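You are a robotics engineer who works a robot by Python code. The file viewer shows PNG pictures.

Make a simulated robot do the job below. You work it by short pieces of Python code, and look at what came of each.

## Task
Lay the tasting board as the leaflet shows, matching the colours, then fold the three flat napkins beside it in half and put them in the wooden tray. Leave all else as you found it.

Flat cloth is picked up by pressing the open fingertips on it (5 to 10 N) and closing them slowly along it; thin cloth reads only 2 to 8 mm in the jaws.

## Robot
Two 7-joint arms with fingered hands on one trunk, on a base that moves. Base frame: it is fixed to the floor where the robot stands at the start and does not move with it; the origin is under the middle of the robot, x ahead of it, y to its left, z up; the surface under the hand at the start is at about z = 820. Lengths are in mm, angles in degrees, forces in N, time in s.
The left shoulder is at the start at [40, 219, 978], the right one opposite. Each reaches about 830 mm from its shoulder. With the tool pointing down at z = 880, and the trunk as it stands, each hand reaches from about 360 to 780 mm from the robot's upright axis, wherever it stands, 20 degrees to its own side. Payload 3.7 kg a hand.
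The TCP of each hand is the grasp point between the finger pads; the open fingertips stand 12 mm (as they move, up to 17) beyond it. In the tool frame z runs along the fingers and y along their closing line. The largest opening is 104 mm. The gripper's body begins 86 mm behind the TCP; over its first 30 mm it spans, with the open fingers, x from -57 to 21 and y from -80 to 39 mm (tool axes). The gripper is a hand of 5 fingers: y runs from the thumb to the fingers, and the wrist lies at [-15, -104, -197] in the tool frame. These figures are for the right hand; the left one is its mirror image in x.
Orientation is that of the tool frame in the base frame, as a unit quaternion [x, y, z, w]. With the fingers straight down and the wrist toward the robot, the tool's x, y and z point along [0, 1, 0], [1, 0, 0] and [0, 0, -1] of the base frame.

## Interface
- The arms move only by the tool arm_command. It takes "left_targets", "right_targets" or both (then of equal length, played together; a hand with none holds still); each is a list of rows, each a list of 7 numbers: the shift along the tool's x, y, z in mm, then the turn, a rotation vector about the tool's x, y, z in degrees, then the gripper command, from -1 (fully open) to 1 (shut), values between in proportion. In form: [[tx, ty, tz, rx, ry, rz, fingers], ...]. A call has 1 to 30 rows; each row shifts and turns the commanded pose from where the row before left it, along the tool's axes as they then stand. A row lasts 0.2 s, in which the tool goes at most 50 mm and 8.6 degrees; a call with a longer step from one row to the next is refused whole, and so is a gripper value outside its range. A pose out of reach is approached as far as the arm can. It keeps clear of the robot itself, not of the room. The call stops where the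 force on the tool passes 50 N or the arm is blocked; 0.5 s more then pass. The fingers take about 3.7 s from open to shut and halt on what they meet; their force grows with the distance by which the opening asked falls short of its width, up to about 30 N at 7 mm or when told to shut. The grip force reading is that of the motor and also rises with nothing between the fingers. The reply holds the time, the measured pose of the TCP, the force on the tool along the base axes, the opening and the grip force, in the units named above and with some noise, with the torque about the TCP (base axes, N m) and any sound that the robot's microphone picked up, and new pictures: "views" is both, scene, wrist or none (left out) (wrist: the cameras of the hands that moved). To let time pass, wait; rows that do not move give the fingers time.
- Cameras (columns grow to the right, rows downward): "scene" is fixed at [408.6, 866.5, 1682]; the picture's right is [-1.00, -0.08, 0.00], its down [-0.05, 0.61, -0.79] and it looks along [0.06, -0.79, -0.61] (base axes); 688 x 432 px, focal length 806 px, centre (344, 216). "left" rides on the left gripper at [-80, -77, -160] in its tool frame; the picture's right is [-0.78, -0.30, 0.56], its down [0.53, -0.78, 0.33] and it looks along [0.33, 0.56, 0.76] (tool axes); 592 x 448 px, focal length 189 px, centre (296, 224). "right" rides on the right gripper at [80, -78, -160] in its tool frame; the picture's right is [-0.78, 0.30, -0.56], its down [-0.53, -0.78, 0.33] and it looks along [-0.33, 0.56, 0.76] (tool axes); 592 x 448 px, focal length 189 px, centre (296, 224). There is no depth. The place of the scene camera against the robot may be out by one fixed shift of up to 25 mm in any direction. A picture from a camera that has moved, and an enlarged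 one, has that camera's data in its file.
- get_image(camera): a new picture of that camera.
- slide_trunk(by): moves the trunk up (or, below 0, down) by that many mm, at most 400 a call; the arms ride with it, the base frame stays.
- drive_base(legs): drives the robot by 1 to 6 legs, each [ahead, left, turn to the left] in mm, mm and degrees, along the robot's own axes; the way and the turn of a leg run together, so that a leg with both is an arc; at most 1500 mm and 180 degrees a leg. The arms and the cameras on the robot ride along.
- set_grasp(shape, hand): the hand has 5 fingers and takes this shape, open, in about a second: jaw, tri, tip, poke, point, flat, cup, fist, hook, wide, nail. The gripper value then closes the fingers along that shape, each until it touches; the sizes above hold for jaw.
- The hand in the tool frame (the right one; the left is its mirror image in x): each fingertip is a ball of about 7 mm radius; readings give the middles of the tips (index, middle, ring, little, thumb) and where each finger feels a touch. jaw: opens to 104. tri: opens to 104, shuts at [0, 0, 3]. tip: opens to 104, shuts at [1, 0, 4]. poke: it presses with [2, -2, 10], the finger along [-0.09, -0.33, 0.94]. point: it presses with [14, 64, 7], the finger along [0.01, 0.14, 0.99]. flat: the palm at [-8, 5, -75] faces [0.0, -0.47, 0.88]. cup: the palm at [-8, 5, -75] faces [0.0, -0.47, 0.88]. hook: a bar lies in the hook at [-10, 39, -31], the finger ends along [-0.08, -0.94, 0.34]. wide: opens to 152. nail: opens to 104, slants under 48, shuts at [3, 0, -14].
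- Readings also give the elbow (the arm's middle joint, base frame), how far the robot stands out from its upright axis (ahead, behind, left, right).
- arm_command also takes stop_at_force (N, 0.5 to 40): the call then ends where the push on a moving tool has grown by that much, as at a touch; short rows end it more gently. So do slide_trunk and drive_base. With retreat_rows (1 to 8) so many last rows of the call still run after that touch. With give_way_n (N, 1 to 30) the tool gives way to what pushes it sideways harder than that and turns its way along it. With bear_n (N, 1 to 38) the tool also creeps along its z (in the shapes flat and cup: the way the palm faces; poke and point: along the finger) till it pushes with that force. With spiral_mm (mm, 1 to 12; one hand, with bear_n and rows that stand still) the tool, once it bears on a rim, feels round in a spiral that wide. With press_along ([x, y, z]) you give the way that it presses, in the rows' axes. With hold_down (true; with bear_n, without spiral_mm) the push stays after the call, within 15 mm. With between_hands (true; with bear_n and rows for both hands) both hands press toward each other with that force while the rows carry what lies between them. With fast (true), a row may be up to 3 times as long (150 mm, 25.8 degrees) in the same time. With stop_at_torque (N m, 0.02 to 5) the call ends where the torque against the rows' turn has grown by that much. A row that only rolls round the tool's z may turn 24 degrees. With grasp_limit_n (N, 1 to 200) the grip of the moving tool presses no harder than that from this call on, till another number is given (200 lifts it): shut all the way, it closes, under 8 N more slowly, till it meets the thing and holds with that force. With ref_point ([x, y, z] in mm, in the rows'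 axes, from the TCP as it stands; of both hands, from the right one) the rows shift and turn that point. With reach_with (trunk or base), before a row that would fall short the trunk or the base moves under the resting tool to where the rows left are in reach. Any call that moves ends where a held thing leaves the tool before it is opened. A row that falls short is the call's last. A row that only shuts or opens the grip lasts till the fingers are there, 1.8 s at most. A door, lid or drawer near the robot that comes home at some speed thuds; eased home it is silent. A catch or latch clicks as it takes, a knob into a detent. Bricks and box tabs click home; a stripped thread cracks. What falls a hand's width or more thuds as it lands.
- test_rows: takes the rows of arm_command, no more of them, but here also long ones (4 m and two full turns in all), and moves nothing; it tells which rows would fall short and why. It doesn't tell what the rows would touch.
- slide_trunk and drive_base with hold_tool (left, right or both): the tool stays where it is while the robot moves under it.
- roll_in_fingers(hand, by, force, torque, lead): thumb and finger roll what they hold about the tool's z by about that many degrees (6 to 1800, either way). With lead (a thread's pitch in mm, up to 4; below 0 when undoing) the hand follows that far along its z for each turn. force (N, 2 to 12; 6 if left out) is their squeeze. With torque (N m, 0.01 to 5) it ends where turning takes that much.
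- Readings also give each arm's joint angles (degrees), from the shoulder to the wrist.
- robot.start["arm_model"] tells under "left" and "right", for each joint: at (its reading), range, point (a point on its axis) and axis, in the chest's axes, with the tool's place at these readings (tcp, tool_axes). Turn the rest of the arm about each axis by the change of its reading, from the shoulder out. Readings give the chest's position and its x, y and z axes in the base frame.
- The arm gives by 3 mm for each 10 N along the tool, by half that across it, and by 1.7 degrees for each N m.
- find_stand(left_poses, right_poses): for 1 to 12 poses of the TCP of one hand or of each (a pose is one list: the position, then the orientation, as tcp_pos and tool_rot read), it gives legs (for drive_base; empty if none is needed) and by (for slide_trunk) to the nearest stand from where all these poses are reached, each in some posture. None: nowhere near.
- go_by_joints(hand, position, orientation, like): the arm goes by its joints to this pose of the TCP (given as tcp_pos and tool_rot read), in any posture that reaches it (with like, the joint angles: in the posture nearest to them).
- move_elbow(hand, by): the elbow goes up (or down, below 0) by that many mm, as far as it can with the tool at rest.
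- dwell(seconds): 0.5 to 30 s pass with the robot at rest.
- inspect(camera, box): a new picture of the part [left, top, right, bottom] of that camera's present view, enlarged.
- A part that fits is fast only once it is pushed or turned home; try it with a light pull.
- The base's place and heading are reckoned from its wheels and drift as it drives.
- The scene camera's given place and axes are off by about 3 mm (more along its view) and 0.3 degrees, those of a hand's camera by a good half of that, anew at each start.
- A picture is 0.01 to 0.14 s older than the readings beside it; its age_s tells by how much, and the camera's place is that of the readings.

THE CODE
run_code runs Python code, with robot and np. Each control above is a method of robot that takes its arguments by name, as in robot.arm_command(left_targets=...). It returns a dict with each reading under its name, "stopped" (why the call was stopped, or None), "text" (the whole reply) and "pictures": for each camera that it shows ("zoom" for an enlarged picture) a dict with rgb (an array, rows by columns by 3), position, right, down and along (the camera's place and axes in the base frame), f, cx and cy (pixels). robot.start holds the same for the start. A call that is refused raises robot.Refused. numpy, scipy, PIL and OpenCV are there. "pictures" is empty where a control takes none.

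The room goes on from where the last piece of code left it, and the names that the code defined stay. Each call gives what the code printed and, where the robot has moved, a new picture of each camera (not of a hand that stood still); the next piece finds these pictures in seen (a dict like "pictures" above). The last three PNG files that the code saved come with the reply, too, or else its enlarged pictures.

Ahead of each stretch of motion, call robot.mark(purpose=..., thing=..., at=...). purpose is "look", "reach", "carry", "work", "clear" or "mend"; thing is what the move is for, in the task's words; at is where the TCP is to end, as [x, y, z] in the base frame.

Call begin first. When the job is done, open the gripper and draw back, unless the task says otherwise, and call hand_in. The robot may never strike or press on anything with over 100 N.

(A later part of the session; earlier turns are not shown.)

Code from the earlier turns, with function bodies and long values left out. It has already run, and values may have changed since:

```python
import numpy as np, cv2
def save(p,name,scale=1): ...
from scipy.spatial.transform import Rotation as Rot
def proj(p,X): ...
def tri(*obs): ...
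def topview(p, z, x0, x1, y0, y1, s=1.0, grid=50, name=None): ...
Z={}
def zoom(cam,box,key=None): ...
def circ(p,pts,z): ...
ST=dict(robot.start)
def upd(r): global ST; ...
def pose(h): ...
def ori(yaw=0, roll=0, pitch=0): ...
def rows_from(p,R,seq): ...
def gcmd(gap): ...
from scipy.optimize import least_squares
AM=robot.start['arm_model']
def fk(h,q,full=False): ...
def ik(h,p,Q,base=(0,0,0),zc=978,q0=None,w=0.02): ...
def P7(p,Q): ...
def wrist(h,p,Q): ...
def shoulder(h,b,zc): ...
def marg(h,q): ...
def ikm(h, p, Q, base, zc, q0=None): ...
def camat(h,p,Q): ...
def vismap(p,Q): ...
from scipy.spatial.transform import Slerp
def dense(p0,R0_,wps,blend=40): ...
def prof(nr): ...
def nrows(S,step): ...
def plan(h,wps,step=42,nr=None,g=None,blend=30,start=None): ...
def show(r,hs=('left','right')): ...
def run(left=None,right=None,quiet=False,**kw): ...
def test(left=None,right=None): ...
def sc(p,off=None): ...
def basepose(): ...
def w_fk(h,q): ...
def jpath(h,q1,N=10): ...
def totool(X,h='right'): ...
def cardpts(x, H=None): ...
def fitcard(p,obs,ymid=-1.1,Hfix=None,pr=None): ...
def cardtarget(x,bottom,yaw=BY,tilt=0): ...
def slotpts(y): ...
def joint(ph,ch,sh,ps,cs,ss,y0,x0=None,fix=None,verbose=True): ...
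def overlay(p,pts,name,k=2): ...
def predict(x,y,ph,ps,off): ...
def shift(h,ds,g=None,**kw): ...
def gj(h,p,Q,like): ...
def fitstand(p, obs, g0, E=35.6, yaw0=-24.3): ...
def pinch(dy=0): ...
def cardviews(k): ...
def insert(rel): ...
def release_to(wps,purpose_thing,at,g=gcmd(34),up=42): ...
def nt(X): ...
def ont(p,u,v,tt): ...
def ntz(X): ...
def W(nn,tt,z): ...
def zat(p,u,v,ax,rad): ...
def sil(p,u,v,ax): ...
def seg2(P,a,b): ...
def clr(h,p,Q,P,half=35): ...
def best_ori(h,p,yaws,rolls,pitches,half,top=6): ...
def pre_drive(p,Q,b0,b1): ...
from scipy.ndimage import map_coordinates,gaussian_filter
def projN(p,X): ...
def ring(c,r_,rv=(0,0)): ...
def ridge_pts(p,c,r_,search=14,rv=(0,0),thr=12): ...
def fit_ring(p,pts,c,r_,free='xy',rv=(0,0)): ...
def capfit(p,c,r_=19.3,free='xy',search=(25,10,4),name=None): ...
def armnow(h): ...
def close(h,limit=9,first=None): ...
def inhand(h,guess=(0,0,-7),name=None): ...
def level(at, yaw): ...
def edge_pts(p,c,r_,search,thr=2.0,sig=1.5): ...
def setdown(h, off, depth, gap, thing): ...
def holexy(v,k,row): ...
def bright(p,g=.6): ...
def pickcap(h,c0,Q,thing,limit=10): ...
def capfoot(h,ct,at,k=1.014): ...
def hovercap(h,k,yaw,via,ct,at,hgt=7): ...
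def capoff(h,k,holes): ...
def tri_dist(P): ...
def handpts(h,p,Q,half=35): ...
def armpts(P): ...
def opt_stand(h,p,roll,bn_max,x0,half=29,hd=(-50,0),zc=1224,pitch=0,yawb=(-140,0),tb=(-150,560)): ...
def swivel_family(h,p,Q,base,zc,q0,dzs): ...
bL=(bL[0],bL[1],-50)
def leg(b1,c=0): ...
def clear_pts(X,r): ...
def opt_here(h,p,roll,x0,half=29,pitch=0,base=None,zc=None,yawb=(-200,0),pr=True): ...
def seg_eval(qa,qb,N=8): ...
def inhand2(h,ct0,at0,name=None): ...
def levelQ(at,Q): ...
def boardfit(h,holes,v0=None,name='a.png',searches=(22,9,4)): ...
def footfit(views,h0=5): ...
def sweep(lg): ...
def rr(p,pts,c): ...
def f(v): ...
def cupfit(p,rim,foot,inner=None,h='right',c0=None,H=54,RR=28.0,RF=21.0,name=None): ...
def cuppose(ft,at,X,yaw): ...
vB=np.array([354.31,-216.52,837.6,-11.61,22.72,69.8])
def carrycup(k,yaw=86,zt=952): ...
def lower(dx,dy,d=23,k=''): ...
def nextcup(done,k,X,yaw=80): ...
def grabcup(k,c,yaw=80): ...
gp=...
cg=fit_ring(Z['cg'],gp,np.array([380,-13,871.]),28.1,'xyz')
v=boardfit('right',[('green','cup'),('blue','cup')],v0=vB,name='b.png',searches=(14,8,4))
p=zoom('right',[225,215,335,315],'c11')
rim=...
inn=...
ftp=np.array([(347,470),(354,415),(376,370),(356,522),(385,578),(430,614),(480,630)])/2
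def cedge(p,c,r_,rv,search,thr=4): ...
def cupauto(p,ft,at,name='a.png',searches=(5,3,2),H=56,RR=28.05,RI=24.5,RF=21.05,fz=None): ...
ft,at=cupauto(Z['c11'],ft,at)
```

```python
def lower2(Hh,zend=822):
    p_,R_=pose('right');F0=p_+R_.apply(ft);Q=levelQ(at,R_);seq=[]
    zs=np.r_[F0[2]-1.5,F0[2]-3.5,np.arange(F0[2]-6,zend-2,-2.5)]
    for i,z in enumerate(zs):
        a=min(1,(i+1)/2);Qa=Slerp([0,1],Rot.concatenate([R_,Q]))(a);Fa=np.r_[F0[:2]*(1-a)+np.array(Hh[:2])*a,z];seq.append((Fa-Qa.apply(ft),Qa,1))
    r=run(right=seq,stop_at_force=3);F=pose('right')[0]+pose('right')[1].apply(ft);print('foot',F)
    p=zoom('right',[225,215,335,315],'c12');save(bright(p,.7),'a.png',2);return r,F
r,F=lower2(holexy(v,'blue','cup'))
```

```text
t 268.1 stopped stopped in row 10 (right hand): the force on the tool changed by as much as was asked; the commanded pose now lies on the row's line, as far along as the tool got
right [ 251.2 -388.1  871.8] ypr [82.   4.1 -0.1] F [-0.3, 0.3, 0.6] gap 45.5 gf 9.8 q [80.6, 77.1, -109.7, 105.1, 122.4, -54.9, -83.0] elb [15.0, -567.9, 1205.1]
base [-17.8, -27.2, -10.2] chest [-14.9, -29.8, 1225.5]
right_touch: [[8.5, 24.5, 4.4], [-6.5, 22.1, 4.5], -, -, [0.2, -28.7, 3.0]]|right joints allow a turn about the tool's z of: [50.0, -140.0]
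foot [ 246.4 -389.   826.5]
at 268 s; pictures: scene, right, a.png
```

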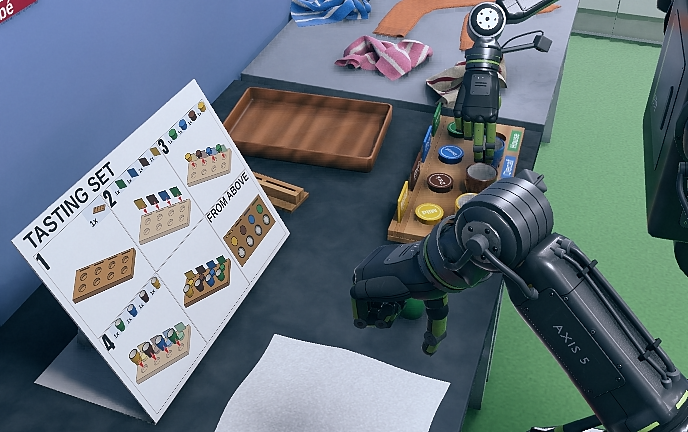

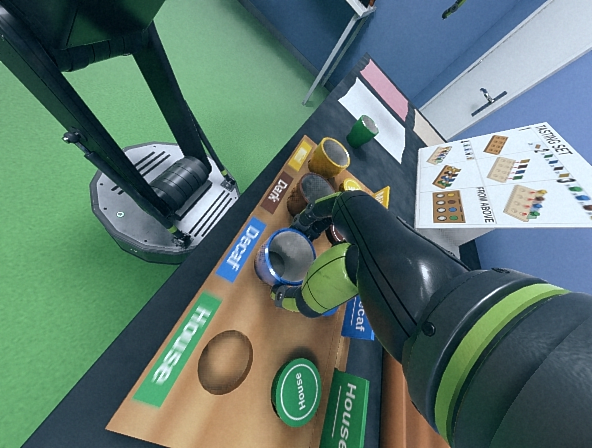

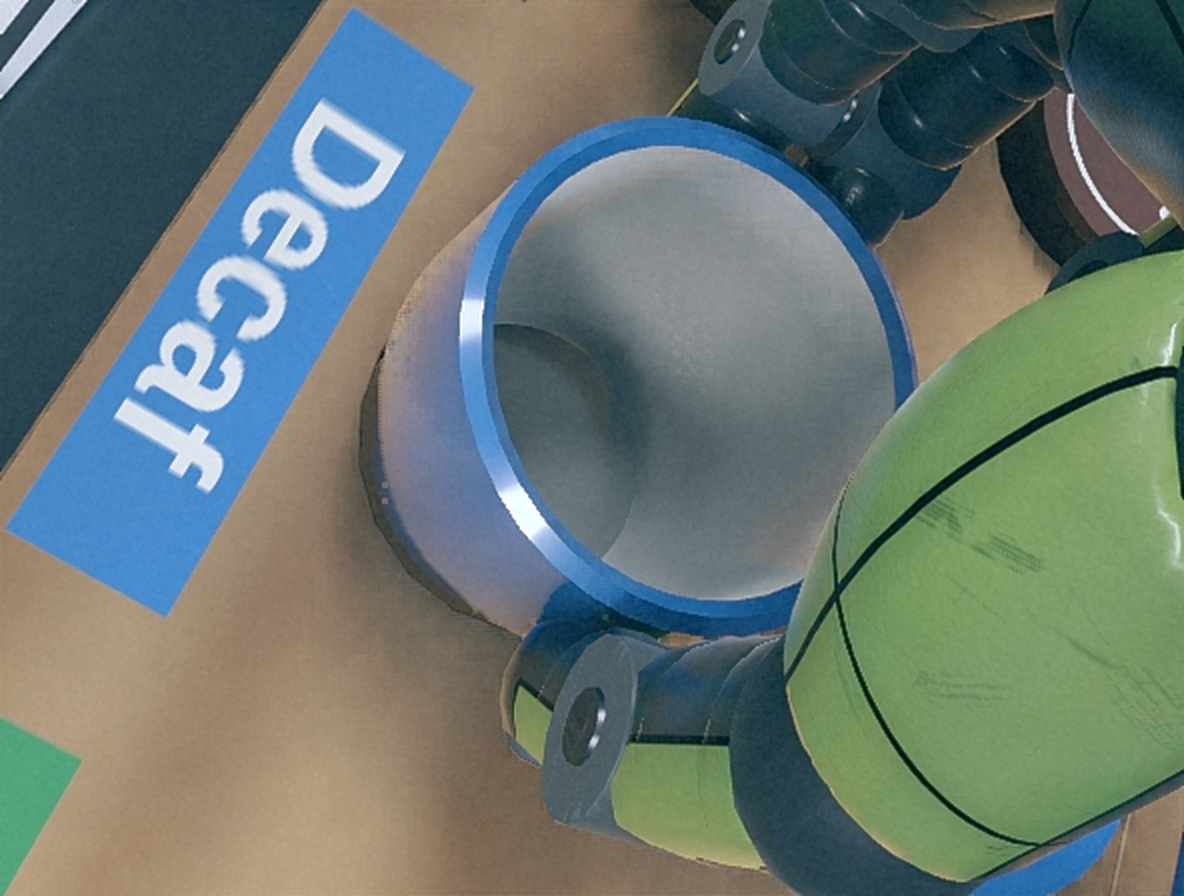

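```python
nextcup('blue','green',[379.3,-15.2,870.5],yaw=84)
```

```text
t 269.6 stopped None
right [ 251.5 -388.1  871.8] ypr [82.   4.1 -0.1] F [0.0, 0.2, 0.0] gap 68.7 gf 0.0 q [80.6, 77.1, -109.7, 105.0, 122.4, -54.9, -83.0] elb [16.1, -567.8, 1205.0]
base [-17.8, -27.2, -10.2] chest [-14.8, -29.8, 1225.6]
left_mean force: [-0.49, 0.02, -0.39]|right_mean force: [-0.15, 0.09, 0.22]|right joints allow a turn about the tool's z of: [50.0, -140.0]
TEST every row is in reach
right fingertips at the last pose, as now bent (base frame): [[373.0, 28.0, 898.0], [391.0, 25.0, 898.0], [402.0, -24.0, 959.0], [414.0, -27.0, 964.0], [374.0, -57.0, 899.0]]
t 273.7 stopped None
right [378.1 -15.2 901.9] ypr [84.  -0.2 -0. ] F [0.1, 0.1, 0.4] gap 69.9 gf 0.1 q [85.4, 16.8, -107.7, 97.2, 95.0, -35.8, -19.7] elb [273.8, -380.1, 1195.0]
base [-17.8, -27.2, -10.2] chest [-13.6, -28.0, 1224.6]
right joints allow a turn about the tool's z of: [0.0, -150.0]
at 274 s; pictures: scene, right, a.png
```

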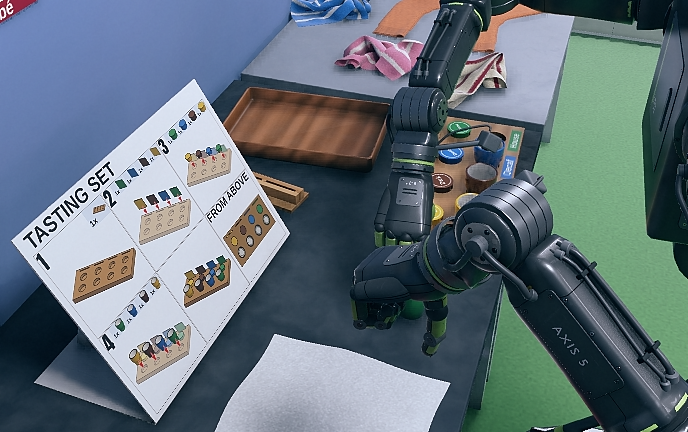

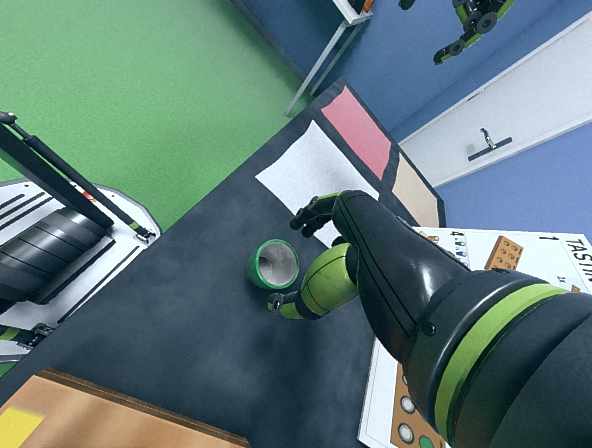

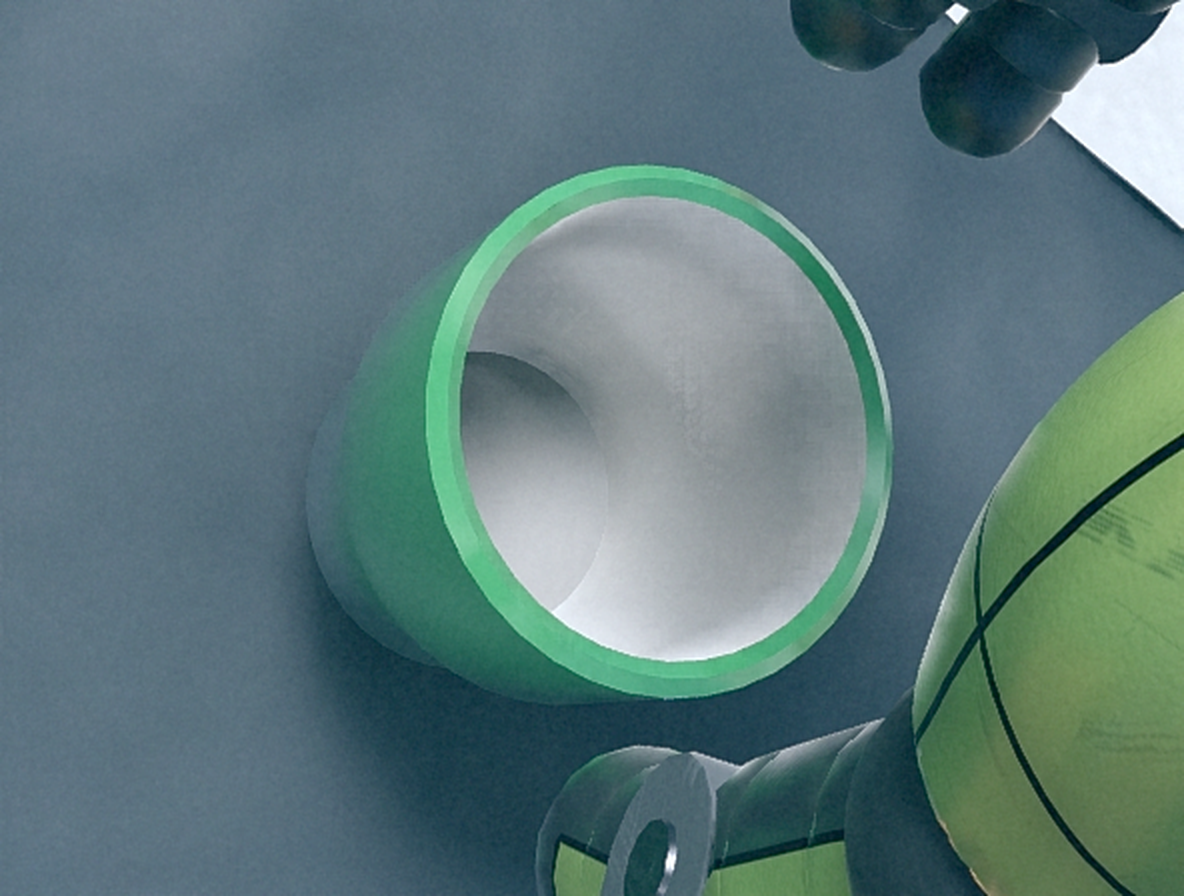

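```python
p=Z['c9']
rim=np.array([(645,165),(560,183),(492,230),(446,310),(426,410),(438,510),(482,598),(562,668),(665,698),(765,680),(838,620),(882,530),(893,445),(873,345),(817,250),(735,186)])/2
c,r_,rv,e=fit_ring(p,rim,np.array([379.3,-15.2,870.5]),28.1,'xyz');print(c,e)
A=cedge(p,c,28.05,(0,0),4);c,r_,rv,e=fit_ring(p,A,c,28.05,'xyz');print(c,e)
cgr=c.copy()
def grabcup(k,c,yaw=80):
    Qy=ori(yaw);G=np.r_[c[:2],c[2]-10.5]+Qy.apply([1,0,0])
    assert np.linalg.norm((G-pose('right')[0])[:2])<12
    robot.mark(purpose='reach',thing=k+' cup',at=[float(x) for x in G])
    seq=plan('right',[(G+[0,0,27],Qy),(G,Qy)],step=14,blend=8)
    r=run(right=seq)
    r=close('right',8)
    return zoom('right',[225,215,335,315],'c10')
p=grabcup('green',c,84)
ft,at=cupauto(p,totool(c-[0,0,56]),pose('right')[1].inv().apply([0,0,-1]),searches=(9,5,3,2))
```

```text
[378.8 -14.  872.3] 0.06871295032044245
[378.9 -13.8 872.2] 0.0501248615840435
t 274.9 stopped None
right [377.9 -14.  861.5] ypr [83.9 -0.   0.1] F [0.2, 0.1, 0.5] gap 69.9 gf 0.1 q [81.4, 15.1, -110.3, 93.3, 93.7, -32.7, -22.1] elb [275.1, -370.0, 1172.0]
base [-17.8, -27.2, -10.2] chest [-13.6, -28.0, 1224.9]
right joints allow a turn about the tool's z of: [0.0, -150.0]
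t 276.8 stopped None
right [378.  -13.9 861.9] ypr [83.9 -0.   0.1] F [0.3, 0.1, 0.5] gap 46.7 gf 7.9 q [81.5, 15.1, -110.3, 93.3, 93.7, -32.7, -22.0] elb [275.0, -371.0, 1172.2]
base [-17.8, -27.2, -10.2] chest [-13.6, -27.9, 1224.9]
left_mean force: [-0.62, -0.14, -0.49]|right_mean force: [0.21, 0.21, 0.39]|right_touch: [[8.8, 26.7, 4.0], [-6.8, 24.2, 4.1], -, -, [1.1, -27.1, 3.6]]|right joints allow a turn about the tool's z of: [0.0, -150.0]
[[9.5, 30.0, 4.0], [-8.2, 30.1, 4.5], [-26.1, -7.6, -60.8], [-36.4, -6.8, -67.2], [-0.7, -32.5, 2.7]]
foot tool [-1.9  0.1 46.6] world [379.9 -14.1 815.3] tilt [ 0.3 -1.7] n 62 75 23 med 0.08
at 277 s; pictures: scene, right, a.png
```

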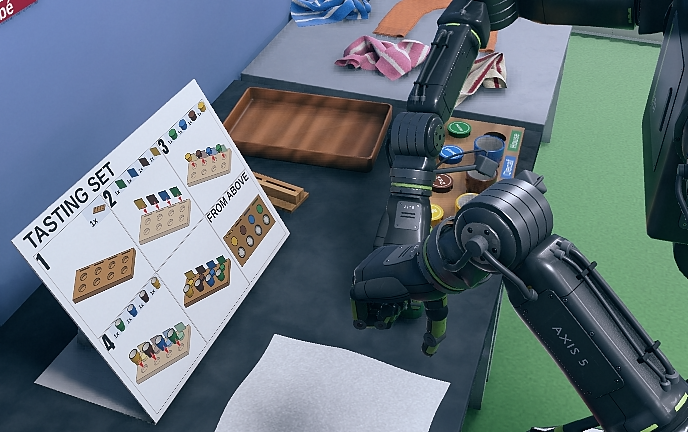

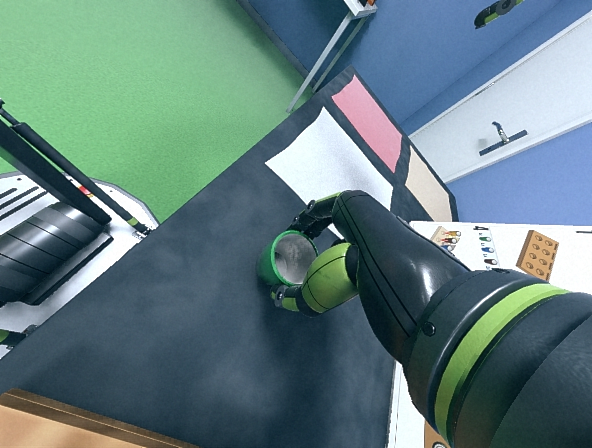

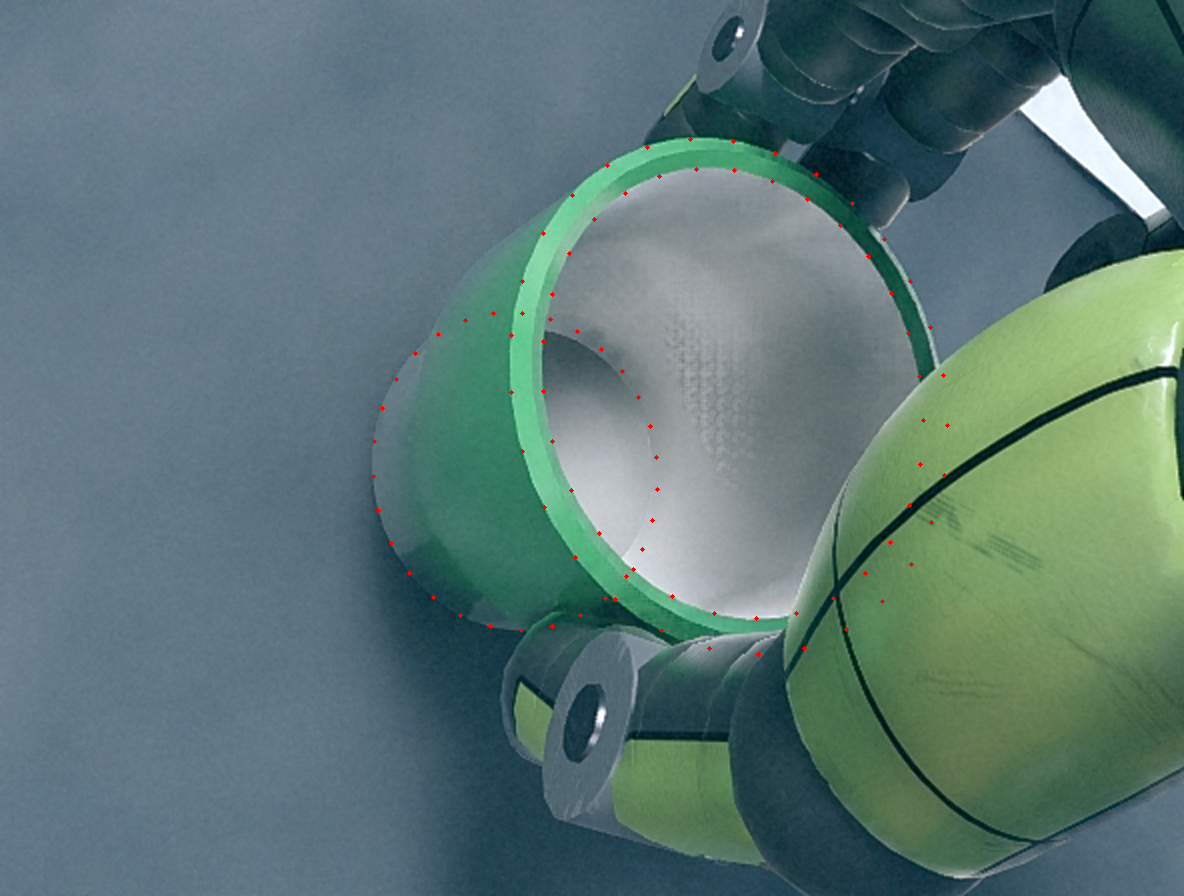

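```python
vB2=v.copy();vB=vB2
r=carrycup('green',yaw=80)
p=zoom('right',[225,215,335,315],'c11')
ft,at=cupauto(p,ft,at,searches=(12,7,4,3,2))
Hg=holexy(vB,'green','cup');print(Hg)
pp=Z['c11'];A=edge_pts(pp,Hg,22.72,8);cc=projN(pp,Hg[None])[0];d=A-cc;ang=np.degrees(np.arctan2(d[:,1],d[:,0]))%360;A=A[(ang>95)&(ang<225)]
print(len(A),fit_ring(pp,A,Hg,22.72,'xy'),fit_ring(pp,A,Hg,22.72,'xyz'))
Hg2=fit_ring(pp,A,Hg,22.72,'xy')[0];overlay(dict(pp,rgb=bright(pp,.7)),list(ring(Hg2,22.72)[::3]),'b.png')
```

```text
[380. -14. 833.] [380. -14. 868.] [379. -16. 902.] [371. -43. 917.] [360. -76. 917.] [ 349. -109.  917.] [ 338. -142.  917.] [ 327. -175.  917.] [ 316. -209.  917.] [ 306. -242.  917.] [ 295. -275.  917.] [ 284. -308.  917.] [ 273. -341.  917.] [ 262. -374.  917.] [ 252. -408.  917.] [ 241. -441.  917.] [ 230. -473.  913.] [ 227. -482.  881.] [ 227. -482.  856.] [ 227. -482.  844.] TEST every row is in reach
right fingertips at the last pose, as now bent (base frame): [[224.0, -449.0, 886.0], [241.0, -453.0, 885.0], [253.0, -492.0, 950.0], [264.0, -494.0, 956.0], [222.0, -514.0, 887.0]]
t 282.0 stopped None
right [ 227.7 -481.3  890.8] ypr [80.2  1.7  0.5] F [-0.2, -0.2, -0.2] gap 46.7 gf 8.0 q [78.7, 86.4, -104.0, 96.5, 126.5, -65.2, -96.5] elb [-34.9, -568.9, 1214.8]
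base [-17.8, -27.2, -10.2] chest [-15.1, -30.3, 1226.4]
right_touch: [[7.8, 24.8, 3.1], [-7.2, 24.7, 4.6], -, -, [0.0, -28.0, 3.3]]|right joints allow a turn about the tool's z of: [60.0, -120.0]
foot tool [-2.3 -0.3 46.8] world [ 228.5 -482.1  844. ] tilt [ 0.2 -0. ] n 54 75 22 med 0.06
[ 227.3 -482.   837.2]
31 (array([ 226.8, -481.6,  837.2]), 22.72, (0, 0), 0.08124627159832087) (array([ 226.9, -481.5,  836.9]), 22.72, (0, 0), 0.07559863016834711)
at 282 s; pictures: scene, right, a.png, b.png
```

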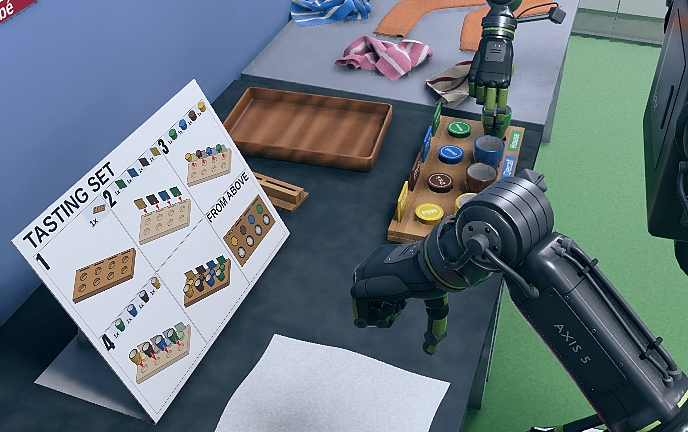

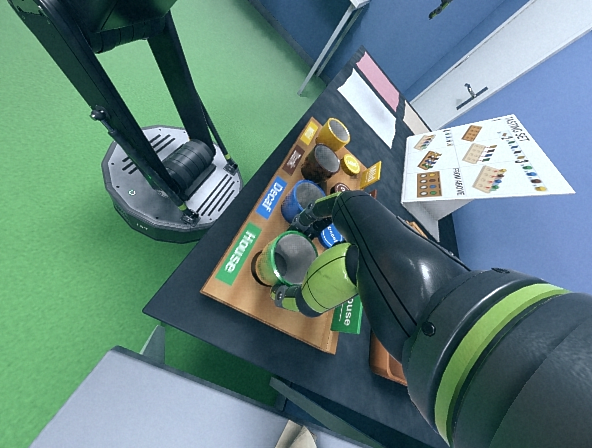

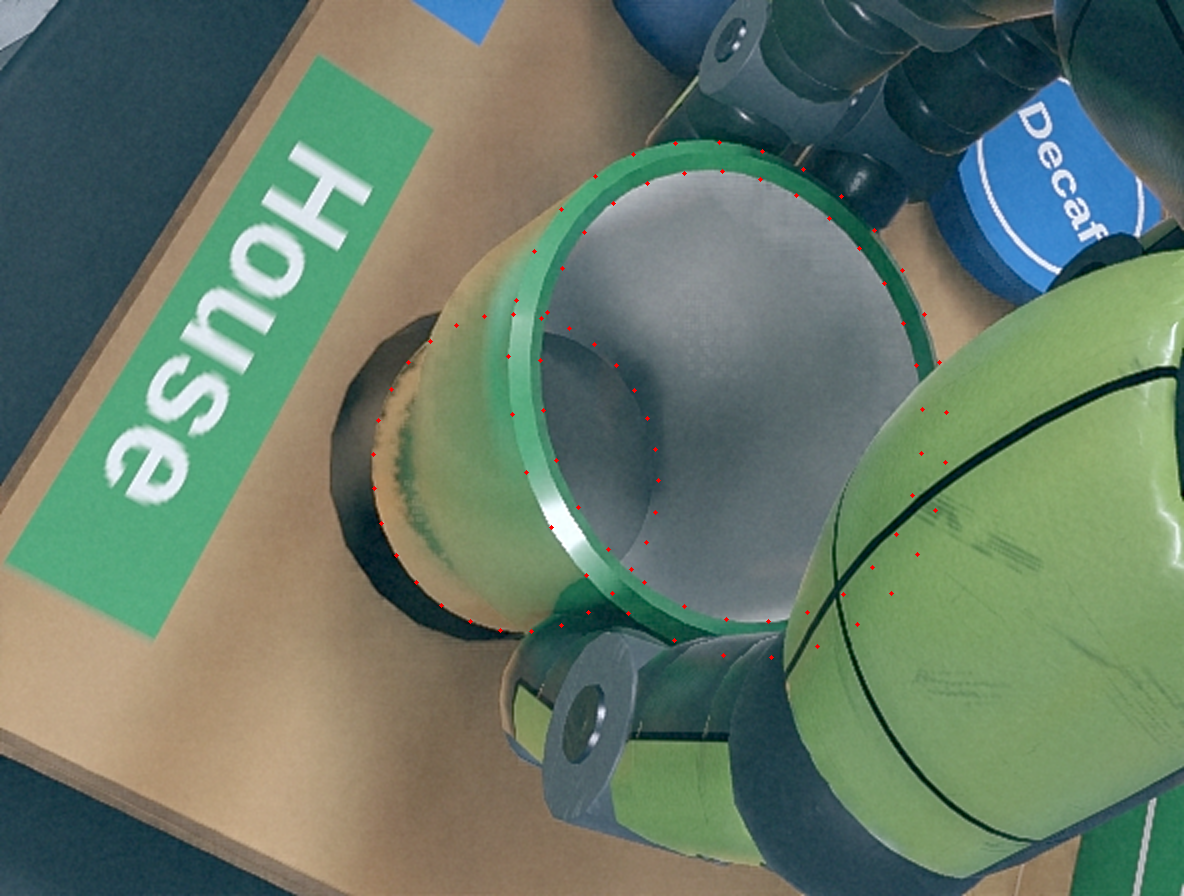

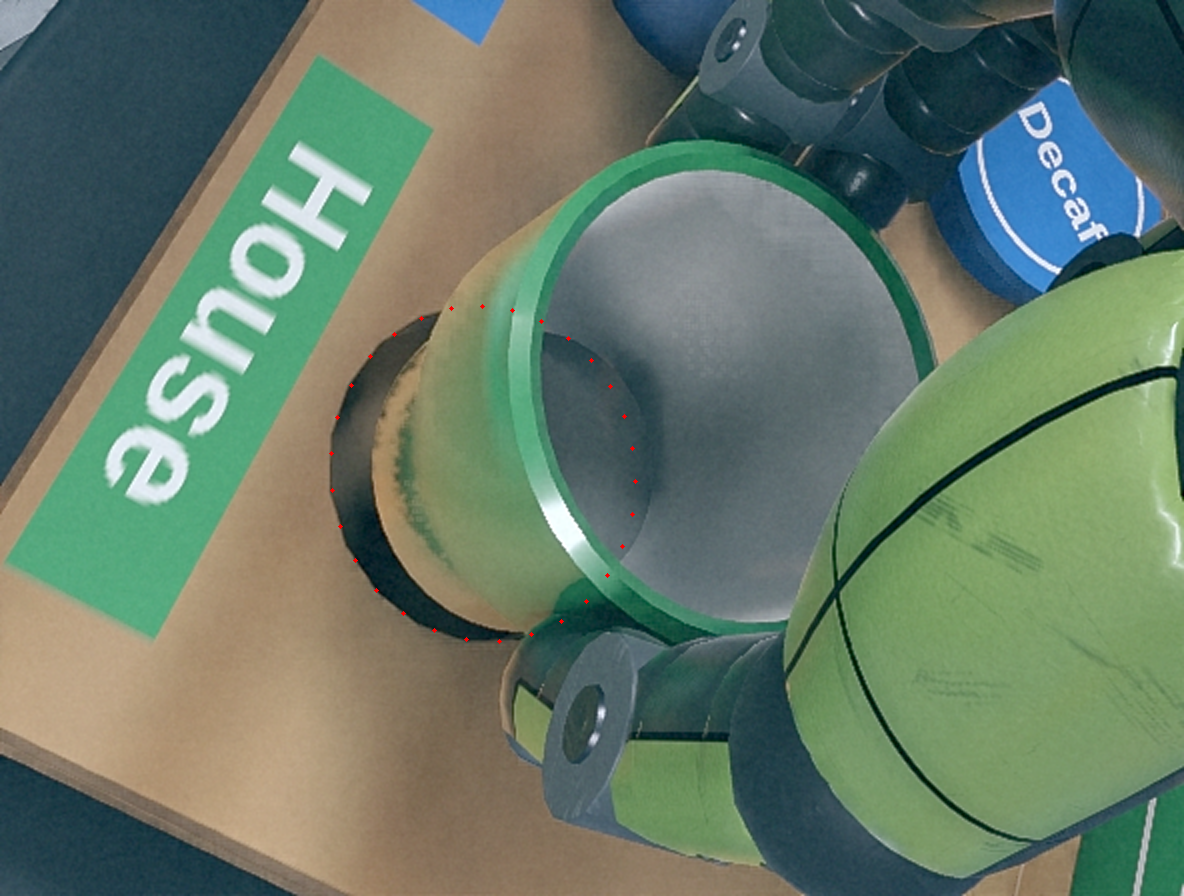

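```python
r,F=lower2([226.8,-481.7])
```

```text
t 284.5 stopped stopped in row 10 (right hand): the force on the tool changed by as much as was asked; the commanded pose now lies on the row's line, as far along as the tool got
right [ 226.6 -480.4  872.8] ypr [80.2  1.7  0.6] F [-0.8, 0.0, 1.0] gap 46.7 gf 7.3 q [76.4, 85.1, -104.8, 95.3, 127.2, -62.7, -98.5] elb [-28.1, -570.0, 1211.1]
base [-17.8, -27.2, -10.2] chest [-15.4, -30.1, 1226.4]
right_touch: [[8.5, 24.8, 4.0], [-6.3, 24.3, 5.1], -, -, [1.9, -27.5, 2.9]]|right joints allow a turn about the tool's z of: [50.0, -120.0]
foot [ 227.4 -481.3  826. ]
at 284 s; pictures: scene, right, a.png
```

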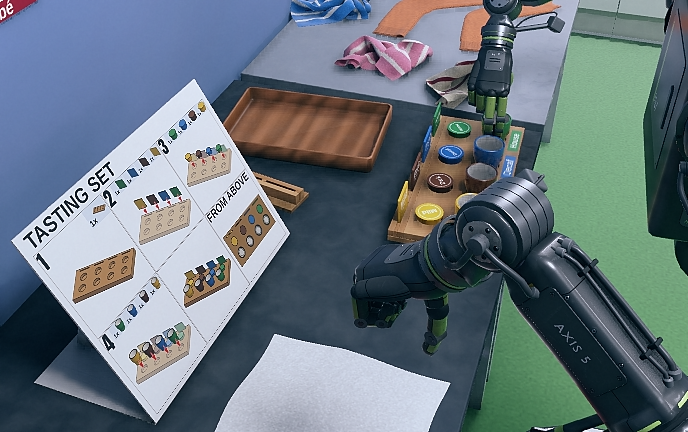

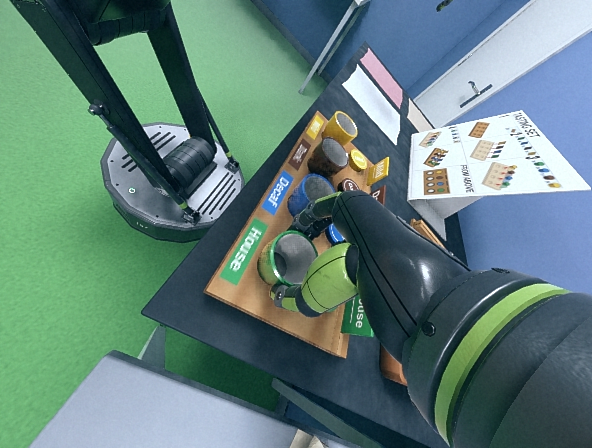

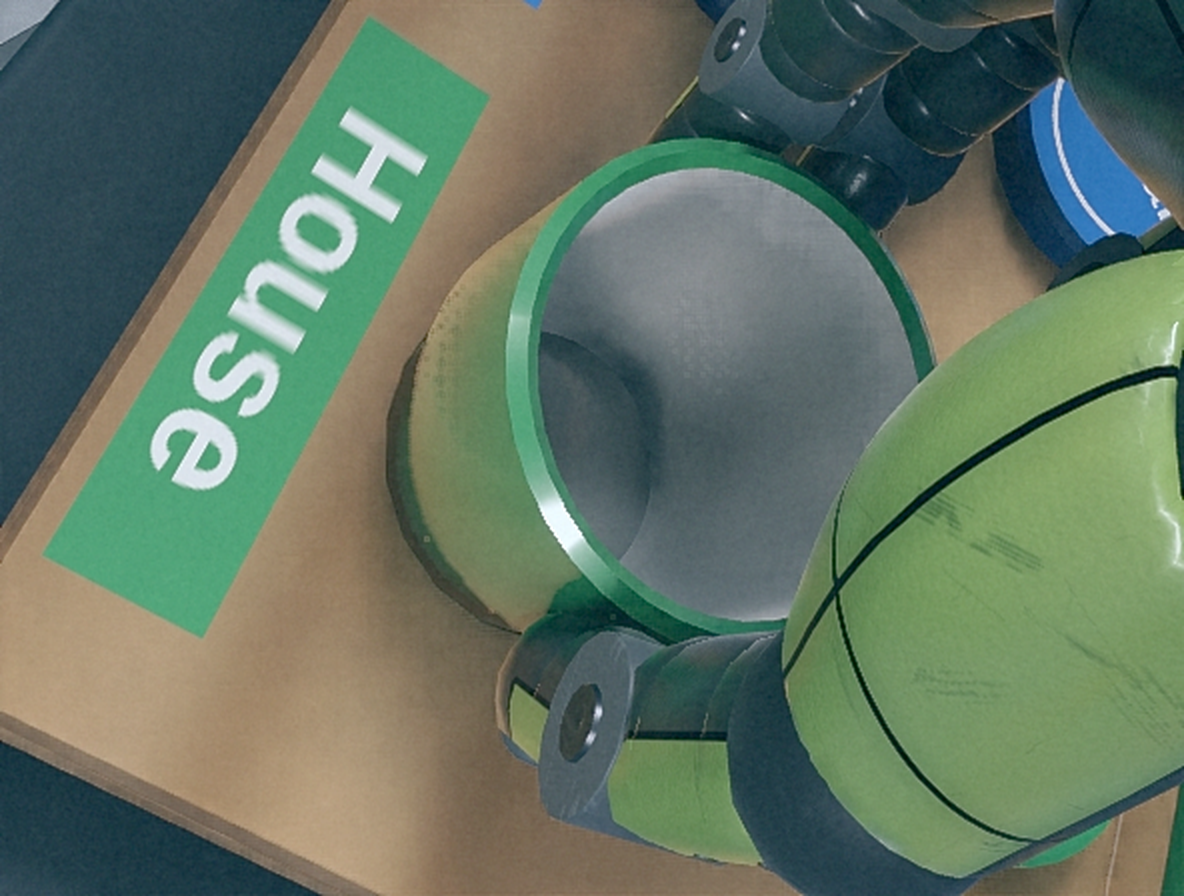

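```python
p=zoom('right',[0,0,300,250],'body');save(bright(p,.5),'a.png',2)
ps=zoom('scene',[380,60,688,330],'S');save(bright(ps,.6),'b.png',2)
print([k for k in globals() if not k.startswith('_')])
print(fk('right',np.array(ST['right_joint angles']),True)[2].round())
```

```text
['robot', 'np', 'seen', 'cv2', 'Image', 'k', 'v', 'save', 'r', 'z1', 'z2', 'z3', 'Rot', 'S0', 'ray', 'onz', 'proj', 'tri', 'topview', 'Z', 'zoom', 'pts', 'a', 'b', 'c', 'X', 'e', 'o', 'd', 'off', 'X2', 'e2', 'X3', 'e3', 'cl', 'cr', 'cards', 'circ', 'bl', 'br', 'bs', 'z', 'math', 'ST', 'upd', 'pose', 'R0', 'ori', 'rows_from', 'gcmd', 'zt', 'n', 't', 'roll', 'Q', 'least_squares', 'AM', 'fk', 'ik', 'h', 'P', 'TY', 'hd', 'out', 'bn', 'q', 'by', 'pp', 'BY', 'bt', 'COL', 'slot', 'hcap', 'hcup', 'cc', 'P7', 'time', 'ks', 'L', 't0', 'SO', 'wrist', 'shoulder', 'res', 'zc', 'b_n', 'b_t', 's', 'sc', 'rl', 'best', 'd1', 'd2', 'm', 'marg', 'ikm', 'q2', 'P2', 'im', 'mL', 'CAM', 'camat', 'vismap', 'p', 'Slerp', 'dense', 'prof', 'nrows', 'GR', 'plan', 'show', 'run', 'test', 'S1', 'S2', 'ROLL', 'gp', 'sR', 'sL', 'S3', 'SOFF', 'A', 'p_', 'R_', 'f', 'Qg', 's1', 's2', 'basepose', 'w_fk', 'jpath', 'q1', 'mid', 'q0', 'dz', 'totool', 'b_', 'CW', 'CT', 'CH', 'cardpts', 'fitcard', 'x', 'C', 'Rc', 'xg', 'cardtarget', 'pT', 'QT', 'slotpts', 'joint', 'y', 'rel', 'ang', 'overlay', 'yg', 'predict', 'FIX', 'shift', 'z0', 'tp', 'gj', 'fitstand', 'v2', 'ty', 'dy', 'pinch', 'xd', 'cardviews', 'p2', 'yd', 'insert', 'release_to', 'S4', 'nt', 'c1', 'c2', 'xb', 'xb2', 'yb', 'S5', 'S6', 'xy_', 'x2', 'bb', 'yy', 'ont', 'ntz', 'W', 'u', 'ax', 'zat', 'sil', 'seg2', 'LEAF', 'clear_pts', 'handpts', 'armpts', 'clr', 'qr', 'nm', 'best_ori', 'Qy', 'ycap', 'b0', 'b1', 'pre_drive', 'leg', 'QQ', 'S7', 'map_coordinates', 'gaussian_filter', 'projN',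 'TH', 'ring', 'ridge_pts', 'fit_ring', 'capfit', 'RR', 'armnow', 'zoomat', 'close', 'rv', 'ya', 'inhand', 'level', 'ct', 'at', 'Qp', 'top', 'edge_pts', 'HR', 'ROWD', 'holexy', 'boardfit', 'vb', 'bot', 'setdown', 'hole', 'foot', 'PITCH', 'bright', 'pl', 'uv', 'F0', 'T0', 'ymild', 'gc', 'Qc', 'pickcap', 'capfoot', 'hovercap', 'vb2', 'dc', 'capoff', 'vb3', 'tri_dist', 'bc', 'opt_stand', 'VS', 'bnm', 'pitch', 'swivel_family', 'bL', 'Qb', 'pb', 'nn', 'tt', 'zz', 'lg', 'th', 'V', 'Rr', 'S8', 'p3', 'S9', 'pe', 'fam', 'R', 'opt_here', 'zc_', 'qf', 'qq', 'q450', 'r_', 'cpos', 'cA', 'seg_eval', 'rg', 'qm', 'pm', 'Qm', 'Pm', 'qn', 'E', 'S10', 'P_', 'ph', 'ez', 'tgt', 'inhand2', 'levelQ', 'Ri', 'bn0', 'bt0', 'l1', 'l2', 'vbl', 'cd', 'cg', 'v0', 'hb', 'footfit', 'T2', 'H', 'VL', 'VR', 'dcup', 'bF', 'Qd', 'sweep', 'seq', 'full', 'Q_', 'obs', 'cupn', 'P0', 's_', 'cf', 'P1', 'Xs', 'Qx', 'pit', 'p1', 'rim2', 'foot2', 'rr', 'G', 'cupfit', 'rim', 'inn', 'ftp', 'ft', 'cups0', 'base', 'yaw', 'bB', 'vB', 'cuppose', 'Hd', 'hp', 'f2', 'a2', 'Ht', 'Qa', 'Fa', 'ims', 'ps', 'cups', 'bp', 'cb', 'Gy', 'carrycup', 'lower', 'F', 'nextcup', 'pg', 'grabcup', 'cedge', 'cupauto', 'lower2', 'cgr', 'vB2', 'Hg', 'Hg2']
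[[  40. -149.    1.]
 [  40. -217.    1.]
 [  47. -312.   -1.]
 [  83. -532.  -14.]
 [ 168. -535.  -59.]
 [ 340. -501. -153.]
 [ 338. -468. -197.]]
at 284 s; pictures: a.png, b.png
```

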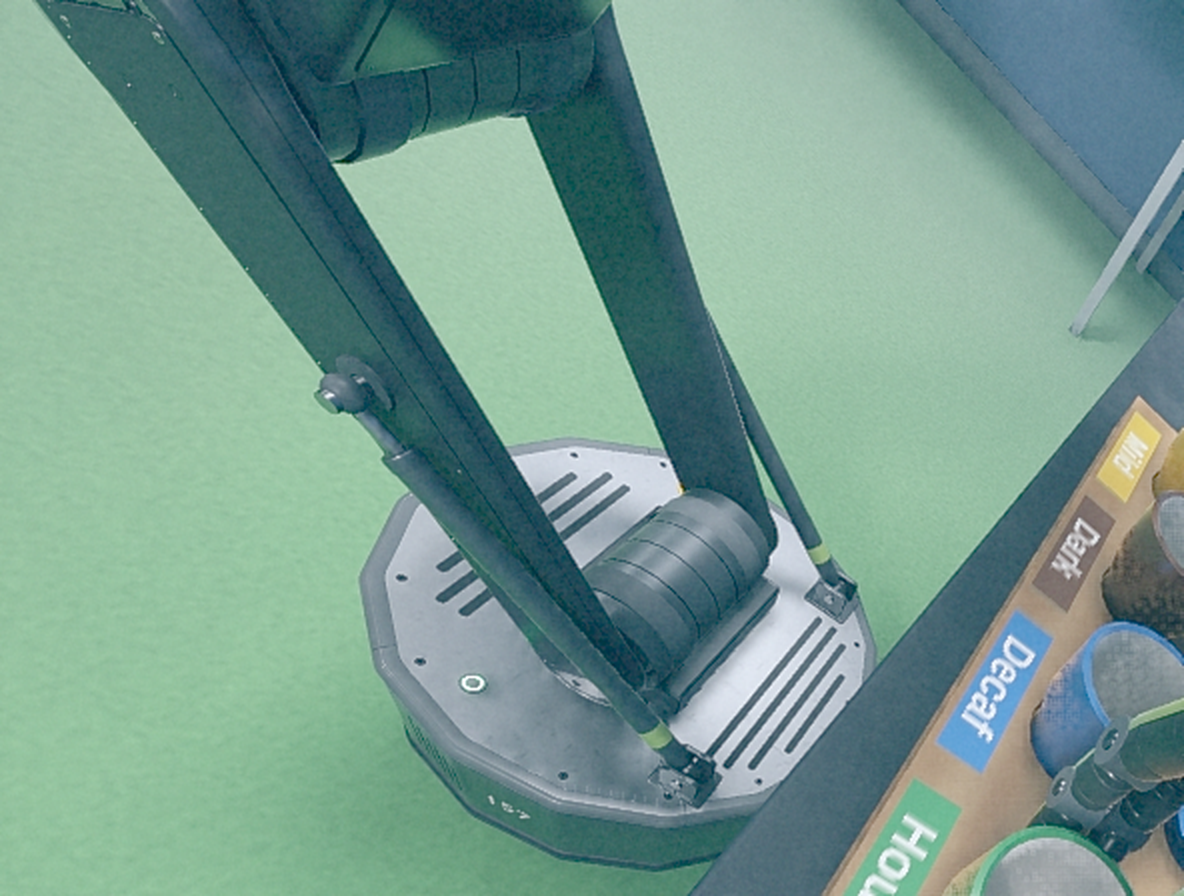

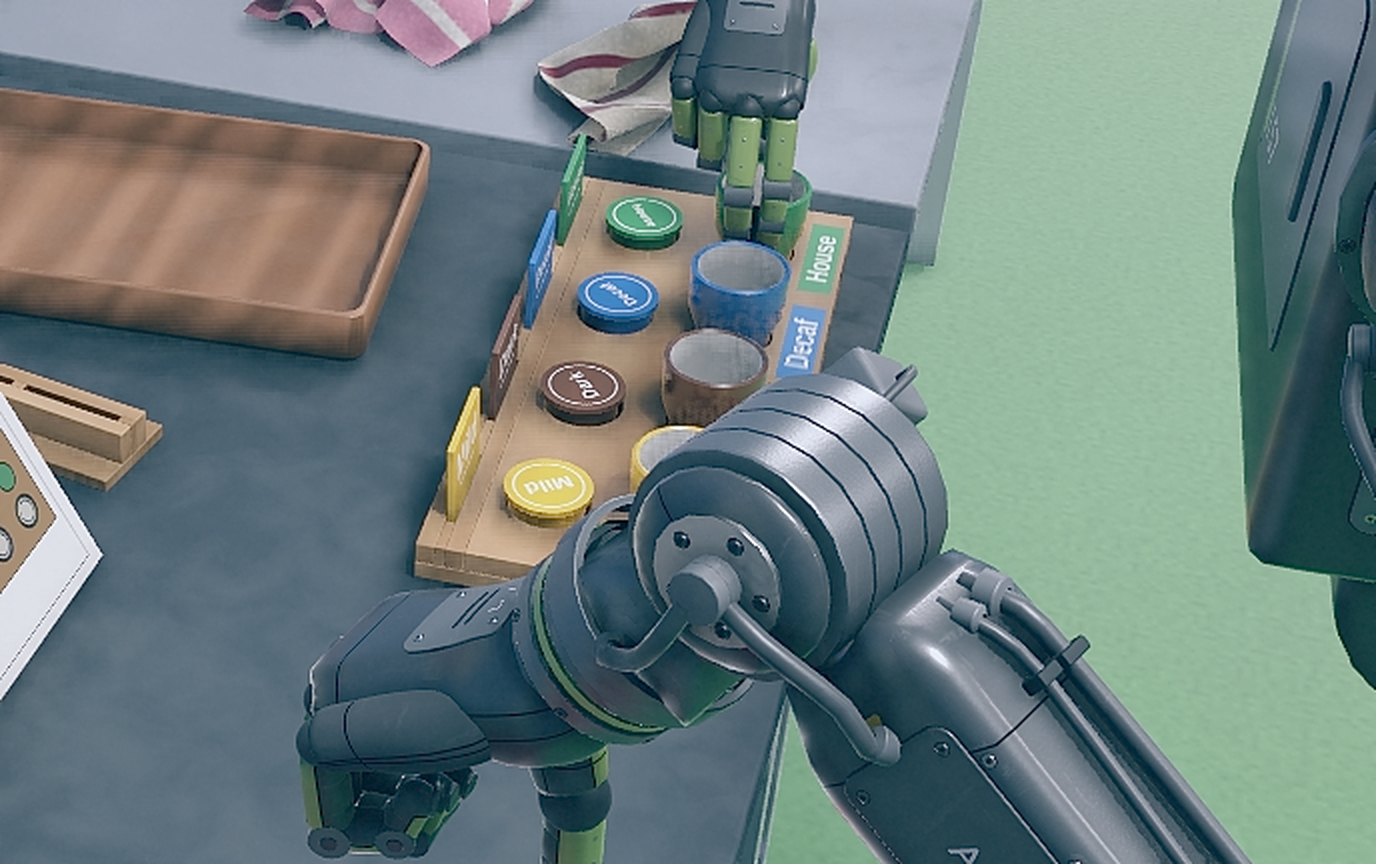

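```python
qR0=np.array([80,45,-100,90,110,-50,-60.]);qL0=np.array([-9,64,34,130,78,-87,7.])
print(AM['left']['range'],AM['left']['at'],AM['right']['at'])
def mirror(q):return q
def ev(h,X,yaw,base,zc=1225,q0=None,roll=0,pitch=0):
    b=W(base[0],base[1],0);Q=ori(yaw,roll,pitch)
    q0=(qR0 if h=='right' else qL0) if q0 is None else q0
    q,e,P=ikm(h,X,Q,(b[0],b[1],base[2]),zc,q0)
    a=clear_pts(*handpts(h,X,Q,20));c=clear_pts(*armpts(P))
    return dict(q=q,e=e,P=P,m=marg(h,q),leaf=min(a['leaf'],c['leaf']),wall=min(a['wall'],c['wall']),X=X,Q=Q)
def pair(cn,ct,z,far,base,yl=-105,yr=75,pr=True):
    s=1 if far=='left' else -1
    L=ev('left',W(cn+s*106,ct,z),yl,base);R=ev('right',W(cn-s*106,ct,z),yr,base)
    A=[np.r_[handpts(h,o['X'],o['Q'],20)[0],armpts(o['P'])[0]] for h,o in(('left',L),('right',R))];Rr=[np.r_[handpts(h,o['X'],o['Q'],20)[1],armpts(o['P'])[1]] for h,o in(('left',L),('right',R))]
    d=np.min(np.linalg.norm(A[0][:,None]-A[1][None],axis=2)-Rr[0][:,None]-Rr[1][None])
    if pr:print(far,base,(cn,ct,z),' | '.join(f"{h} e{o['e']:.0f} m{o['m']:.0f} leaf{o['leaf']:.0f} wall{o['wall']:.0f} elb{ntz(o['P'][3]).round().astype(int)}" for h,o in(('L',L),('R',R))),'aa',round(d))
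    return L,R,d
for far in ('left','right'):
    for base in [(230,-80,-45),(170,-80,-45),(170,-80,-60),(170,-80,-30),(170,-80,-15)]:
        for ct,z in ((-410,840),(-280,990)):
            pair(712,ct,z,far,base)
```

```text
[[-66.0, 170.0], [-23.0, 147.0], [-147.0, 147.0], [2.0, 144.0], [-164.0, 164.0], [-115.0, 115.0], [-172.0, 172.0]] [111.79, 11.06, -77.23, 82.52, -106.75, 97.5, -111.3] [40.93, 98.35, 9.88, 119.46, 104.0, -97.7, 30.89]
left (230, -80, -45) (712, -410, 840) L e19 m6 leaf107 wall58 elb[ 604 -107 1129] | R e0 m36 leaf339 wall261 elb[ 333 -516 1096] aa 100
left (230, -80, -45) (712, -280, 990) L e0 m47 leaf30 wall47 elb[ 682   72 1143] | R e0 m38 leaf228 wall261 elb[ 361 -520 1161] aa 100
left (170, -80, -45) (712, -410, 840) L e57 m6 leaf125 wall58 elb[ 555  -96 1132] | R e0 m24 leaf339 wall261 elb[ 345 -447 1112] aa 100
left (170, -80, -45) (712, -280, 990) L e0 m40 leaf59 wall48 elb[ 621   26 1166] | R e0 m34 leaf228 wall261 elb[ 343 -478 1170] aa 100
left (170, -80, -60) (712, -410, 840) L e10 m6 leaf124 wall58 elb[ 599 -131 1128] | R e37 m6 leaf339 wall270 elb[ 322 -384 1134] aa 100
left (170, -80, -60) (712, -280, 990) L e0 m47 leaf37 wall47 elb[ 663   60 1147] | R e0 m7 leaf228 wall261 elb[ 327 -400 1191] aa 100
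left (170, -80, -30) (712, -410, 840) L e105 m4 leaf126 wall58 elb[ 507  -64 1136] | R e0 m38 leaf339 wall261 elb[ 335 -528 1103] aa 100
left (170, -80, -30) (712, -280, 990) L e25 m6 leaf98 wall58 elb[ 547  -25 1205] | R e0 m39 leaf228 wall261 elb[ 365 -526 1160] aa 100
left (170, -80, -15) (712, -410, 840) L e156 m0 leaf108 wall58 elb[ 478   -3 1130] | R e0 m47 leaf339 wall261 elb[ 346 -566 1126] aa 100
left (170, -80, -15) (712, -280, 990) L e72 m0 leaf97 wall58 elb[ 493   -3 1204] | R e0 m42 leaf228 wall261 elb[ 383 -555 1160] aa 100
right (230, -80, -45) (712, -410, 840) L e0 m29 leaf50 wall259 elb[ 588  -15 1014] | R e103 m6 leaf362 wall58 elb[ 446 -384 1143] aa 43
right (230, -80, -45) (712, -280, 990) L e0 m30 leaf29 wall195 elb[ 676  105 1121] | R e60 m5 leaf217 wall58 elb[ 469 -333 1208] aa 47
right (170, -80, -45) (712, -410, 840) L e0 m29 leaf100 wall259 elb[ 540  -24 1032] | R e148 m6 leaf362 wall58 elb[ 389 -376 1147] aa 41
right (170, -80, -45) (712, -280, 990) L e0 m40 leaf82 wall255 elb[ 616  111 1123] | R e107 m4 leaf217 wall58 elb[ 409 -329 1209] aa 46
right (170, -80, -60) (712, -410, 840) L e0 m49 leaf50 wall259 elb[ 594  -14 1024] | R e193 m0 leaf362 wall58 elb[ 337 -356 1150] aa 28
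right (170, -80, -60) (712, -280, 990) L e0 m26 leaf56 wall217 elb[ 654  112 1139] | R e158 m0 leaf217 wall58 elb[ 344 -362 1206] aa 49
right (170, -80, -30) (712, -410, 840) L e0 m9 leaf160 wall260 elb[ 508  -43 1101] | R e103 m6 leaf362 wall58 elb[ 444 -391 1142] aa 46
right (170, -80, -30) (712, -280, 990) L e0 m39 leaf131 wall259 elb[ 575  112 1152] | R e61 m6 leaf217 wall58 elb[ 466 -340 1208] aa 50
right (170, -80, -15) (712, -410, 840) L e45 m0 leaf170 wall270 elb[ 466   -3 1102] | R e61 m6 leaf362 wall58 elb[ 497 -398 1138] aa 46
right (170, -80, -15) (712, -280, 990) L e0 m19 leaf155 wall260 elb[ 521  100 1172] | R e16 m6 leaf217 wall58 elb[ 522 -342 1206] aa 49
at 284 s; pictures: none, as the robot has not moved
```

```python
for nm in ('S7','S8','S9','S10'):
    o=globals()[nm];print(nm,type(o),list(o.keys()) if isinstance(o,dict) else '')
    for k,pp in o.items():
        if isinstance(pp,dict):print('  ',k,ntz(pp['position']).round())
ims=[bright(globals()[nm]['scene'],.55) for nm in('S7','S8','S9','S10') if 'scene' in globals()[nm]]
while len(ims)<4:ims.append(ims[0]*0)
save(np.vstack([np.hstack(ims[:2]),np.hstack(ims[2:4])]),'a.png')
print(list(Z.keys()));print(bL)
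```

```text
S7 <class 'dict'> ['scene', 'right', 'left']
   scene [ 175.  942. 1682.]
   right [ 733. -198. 1074.]
   left [ 354.  441. 1211.]
S8 <class 'dict'> ['scene', 'right', 'left']
   scene [ 175.  942. 1682.]
   right [ 330. -303. 1159.]
   left [ 260.  437. 1162.]
S9 <class 'dict'> ['scene', 'right', 'left']
   scene [ 175.  942. 1682.]
   right [ 183.   14. 1159.]
   left [ 709.  536. 1162.]
S10 <class 'dict'> ['scene', 'right', 'left']
   scene [ 175.  942. 1682.]
   right [ 183.   13. 1159.]
   left [751. 633. 977.]
['r1', 'l1', 's1', 'l2', 'r2', 'r3', 'l3', 'l4', 'r4', 'r5', 's2', 's3', 'r6', 'l6', 's6', 'r7', 'l7', 's7', 'r8', 'l8', 's8', 'l9', 'l10', 'g1', 'h1', 'g2', 'g3', 'g4', 'g5', 'g6', 'g7', 'g8', 'g9', 'g10', 'g11', 'g12', 'd1', 'h2', 'd2', 'd3', 'h3', 'ph', 'ps', 'h4', 'h5', 'h6', 'h7', 'h8', 'c1', 'ih', 'lz', 'c2', 'lg', 'bs', 'bl', 'e1', 'e2', 'e3', 'e4', 'e5', 'e6', 'pr', 'c0', 'c3', 'c4', 'c5', 'c6', 'c7', 'c8', 'Lyellow', 'Lblue', 'Lgreen', 'S', 'c9', 'c10', 'c11', 'c12', 'cg', 'body']
(np.float64(329.6529638043663), np.float64(358.0683223282914), -50)
at 284 s; pictures: a.png
```

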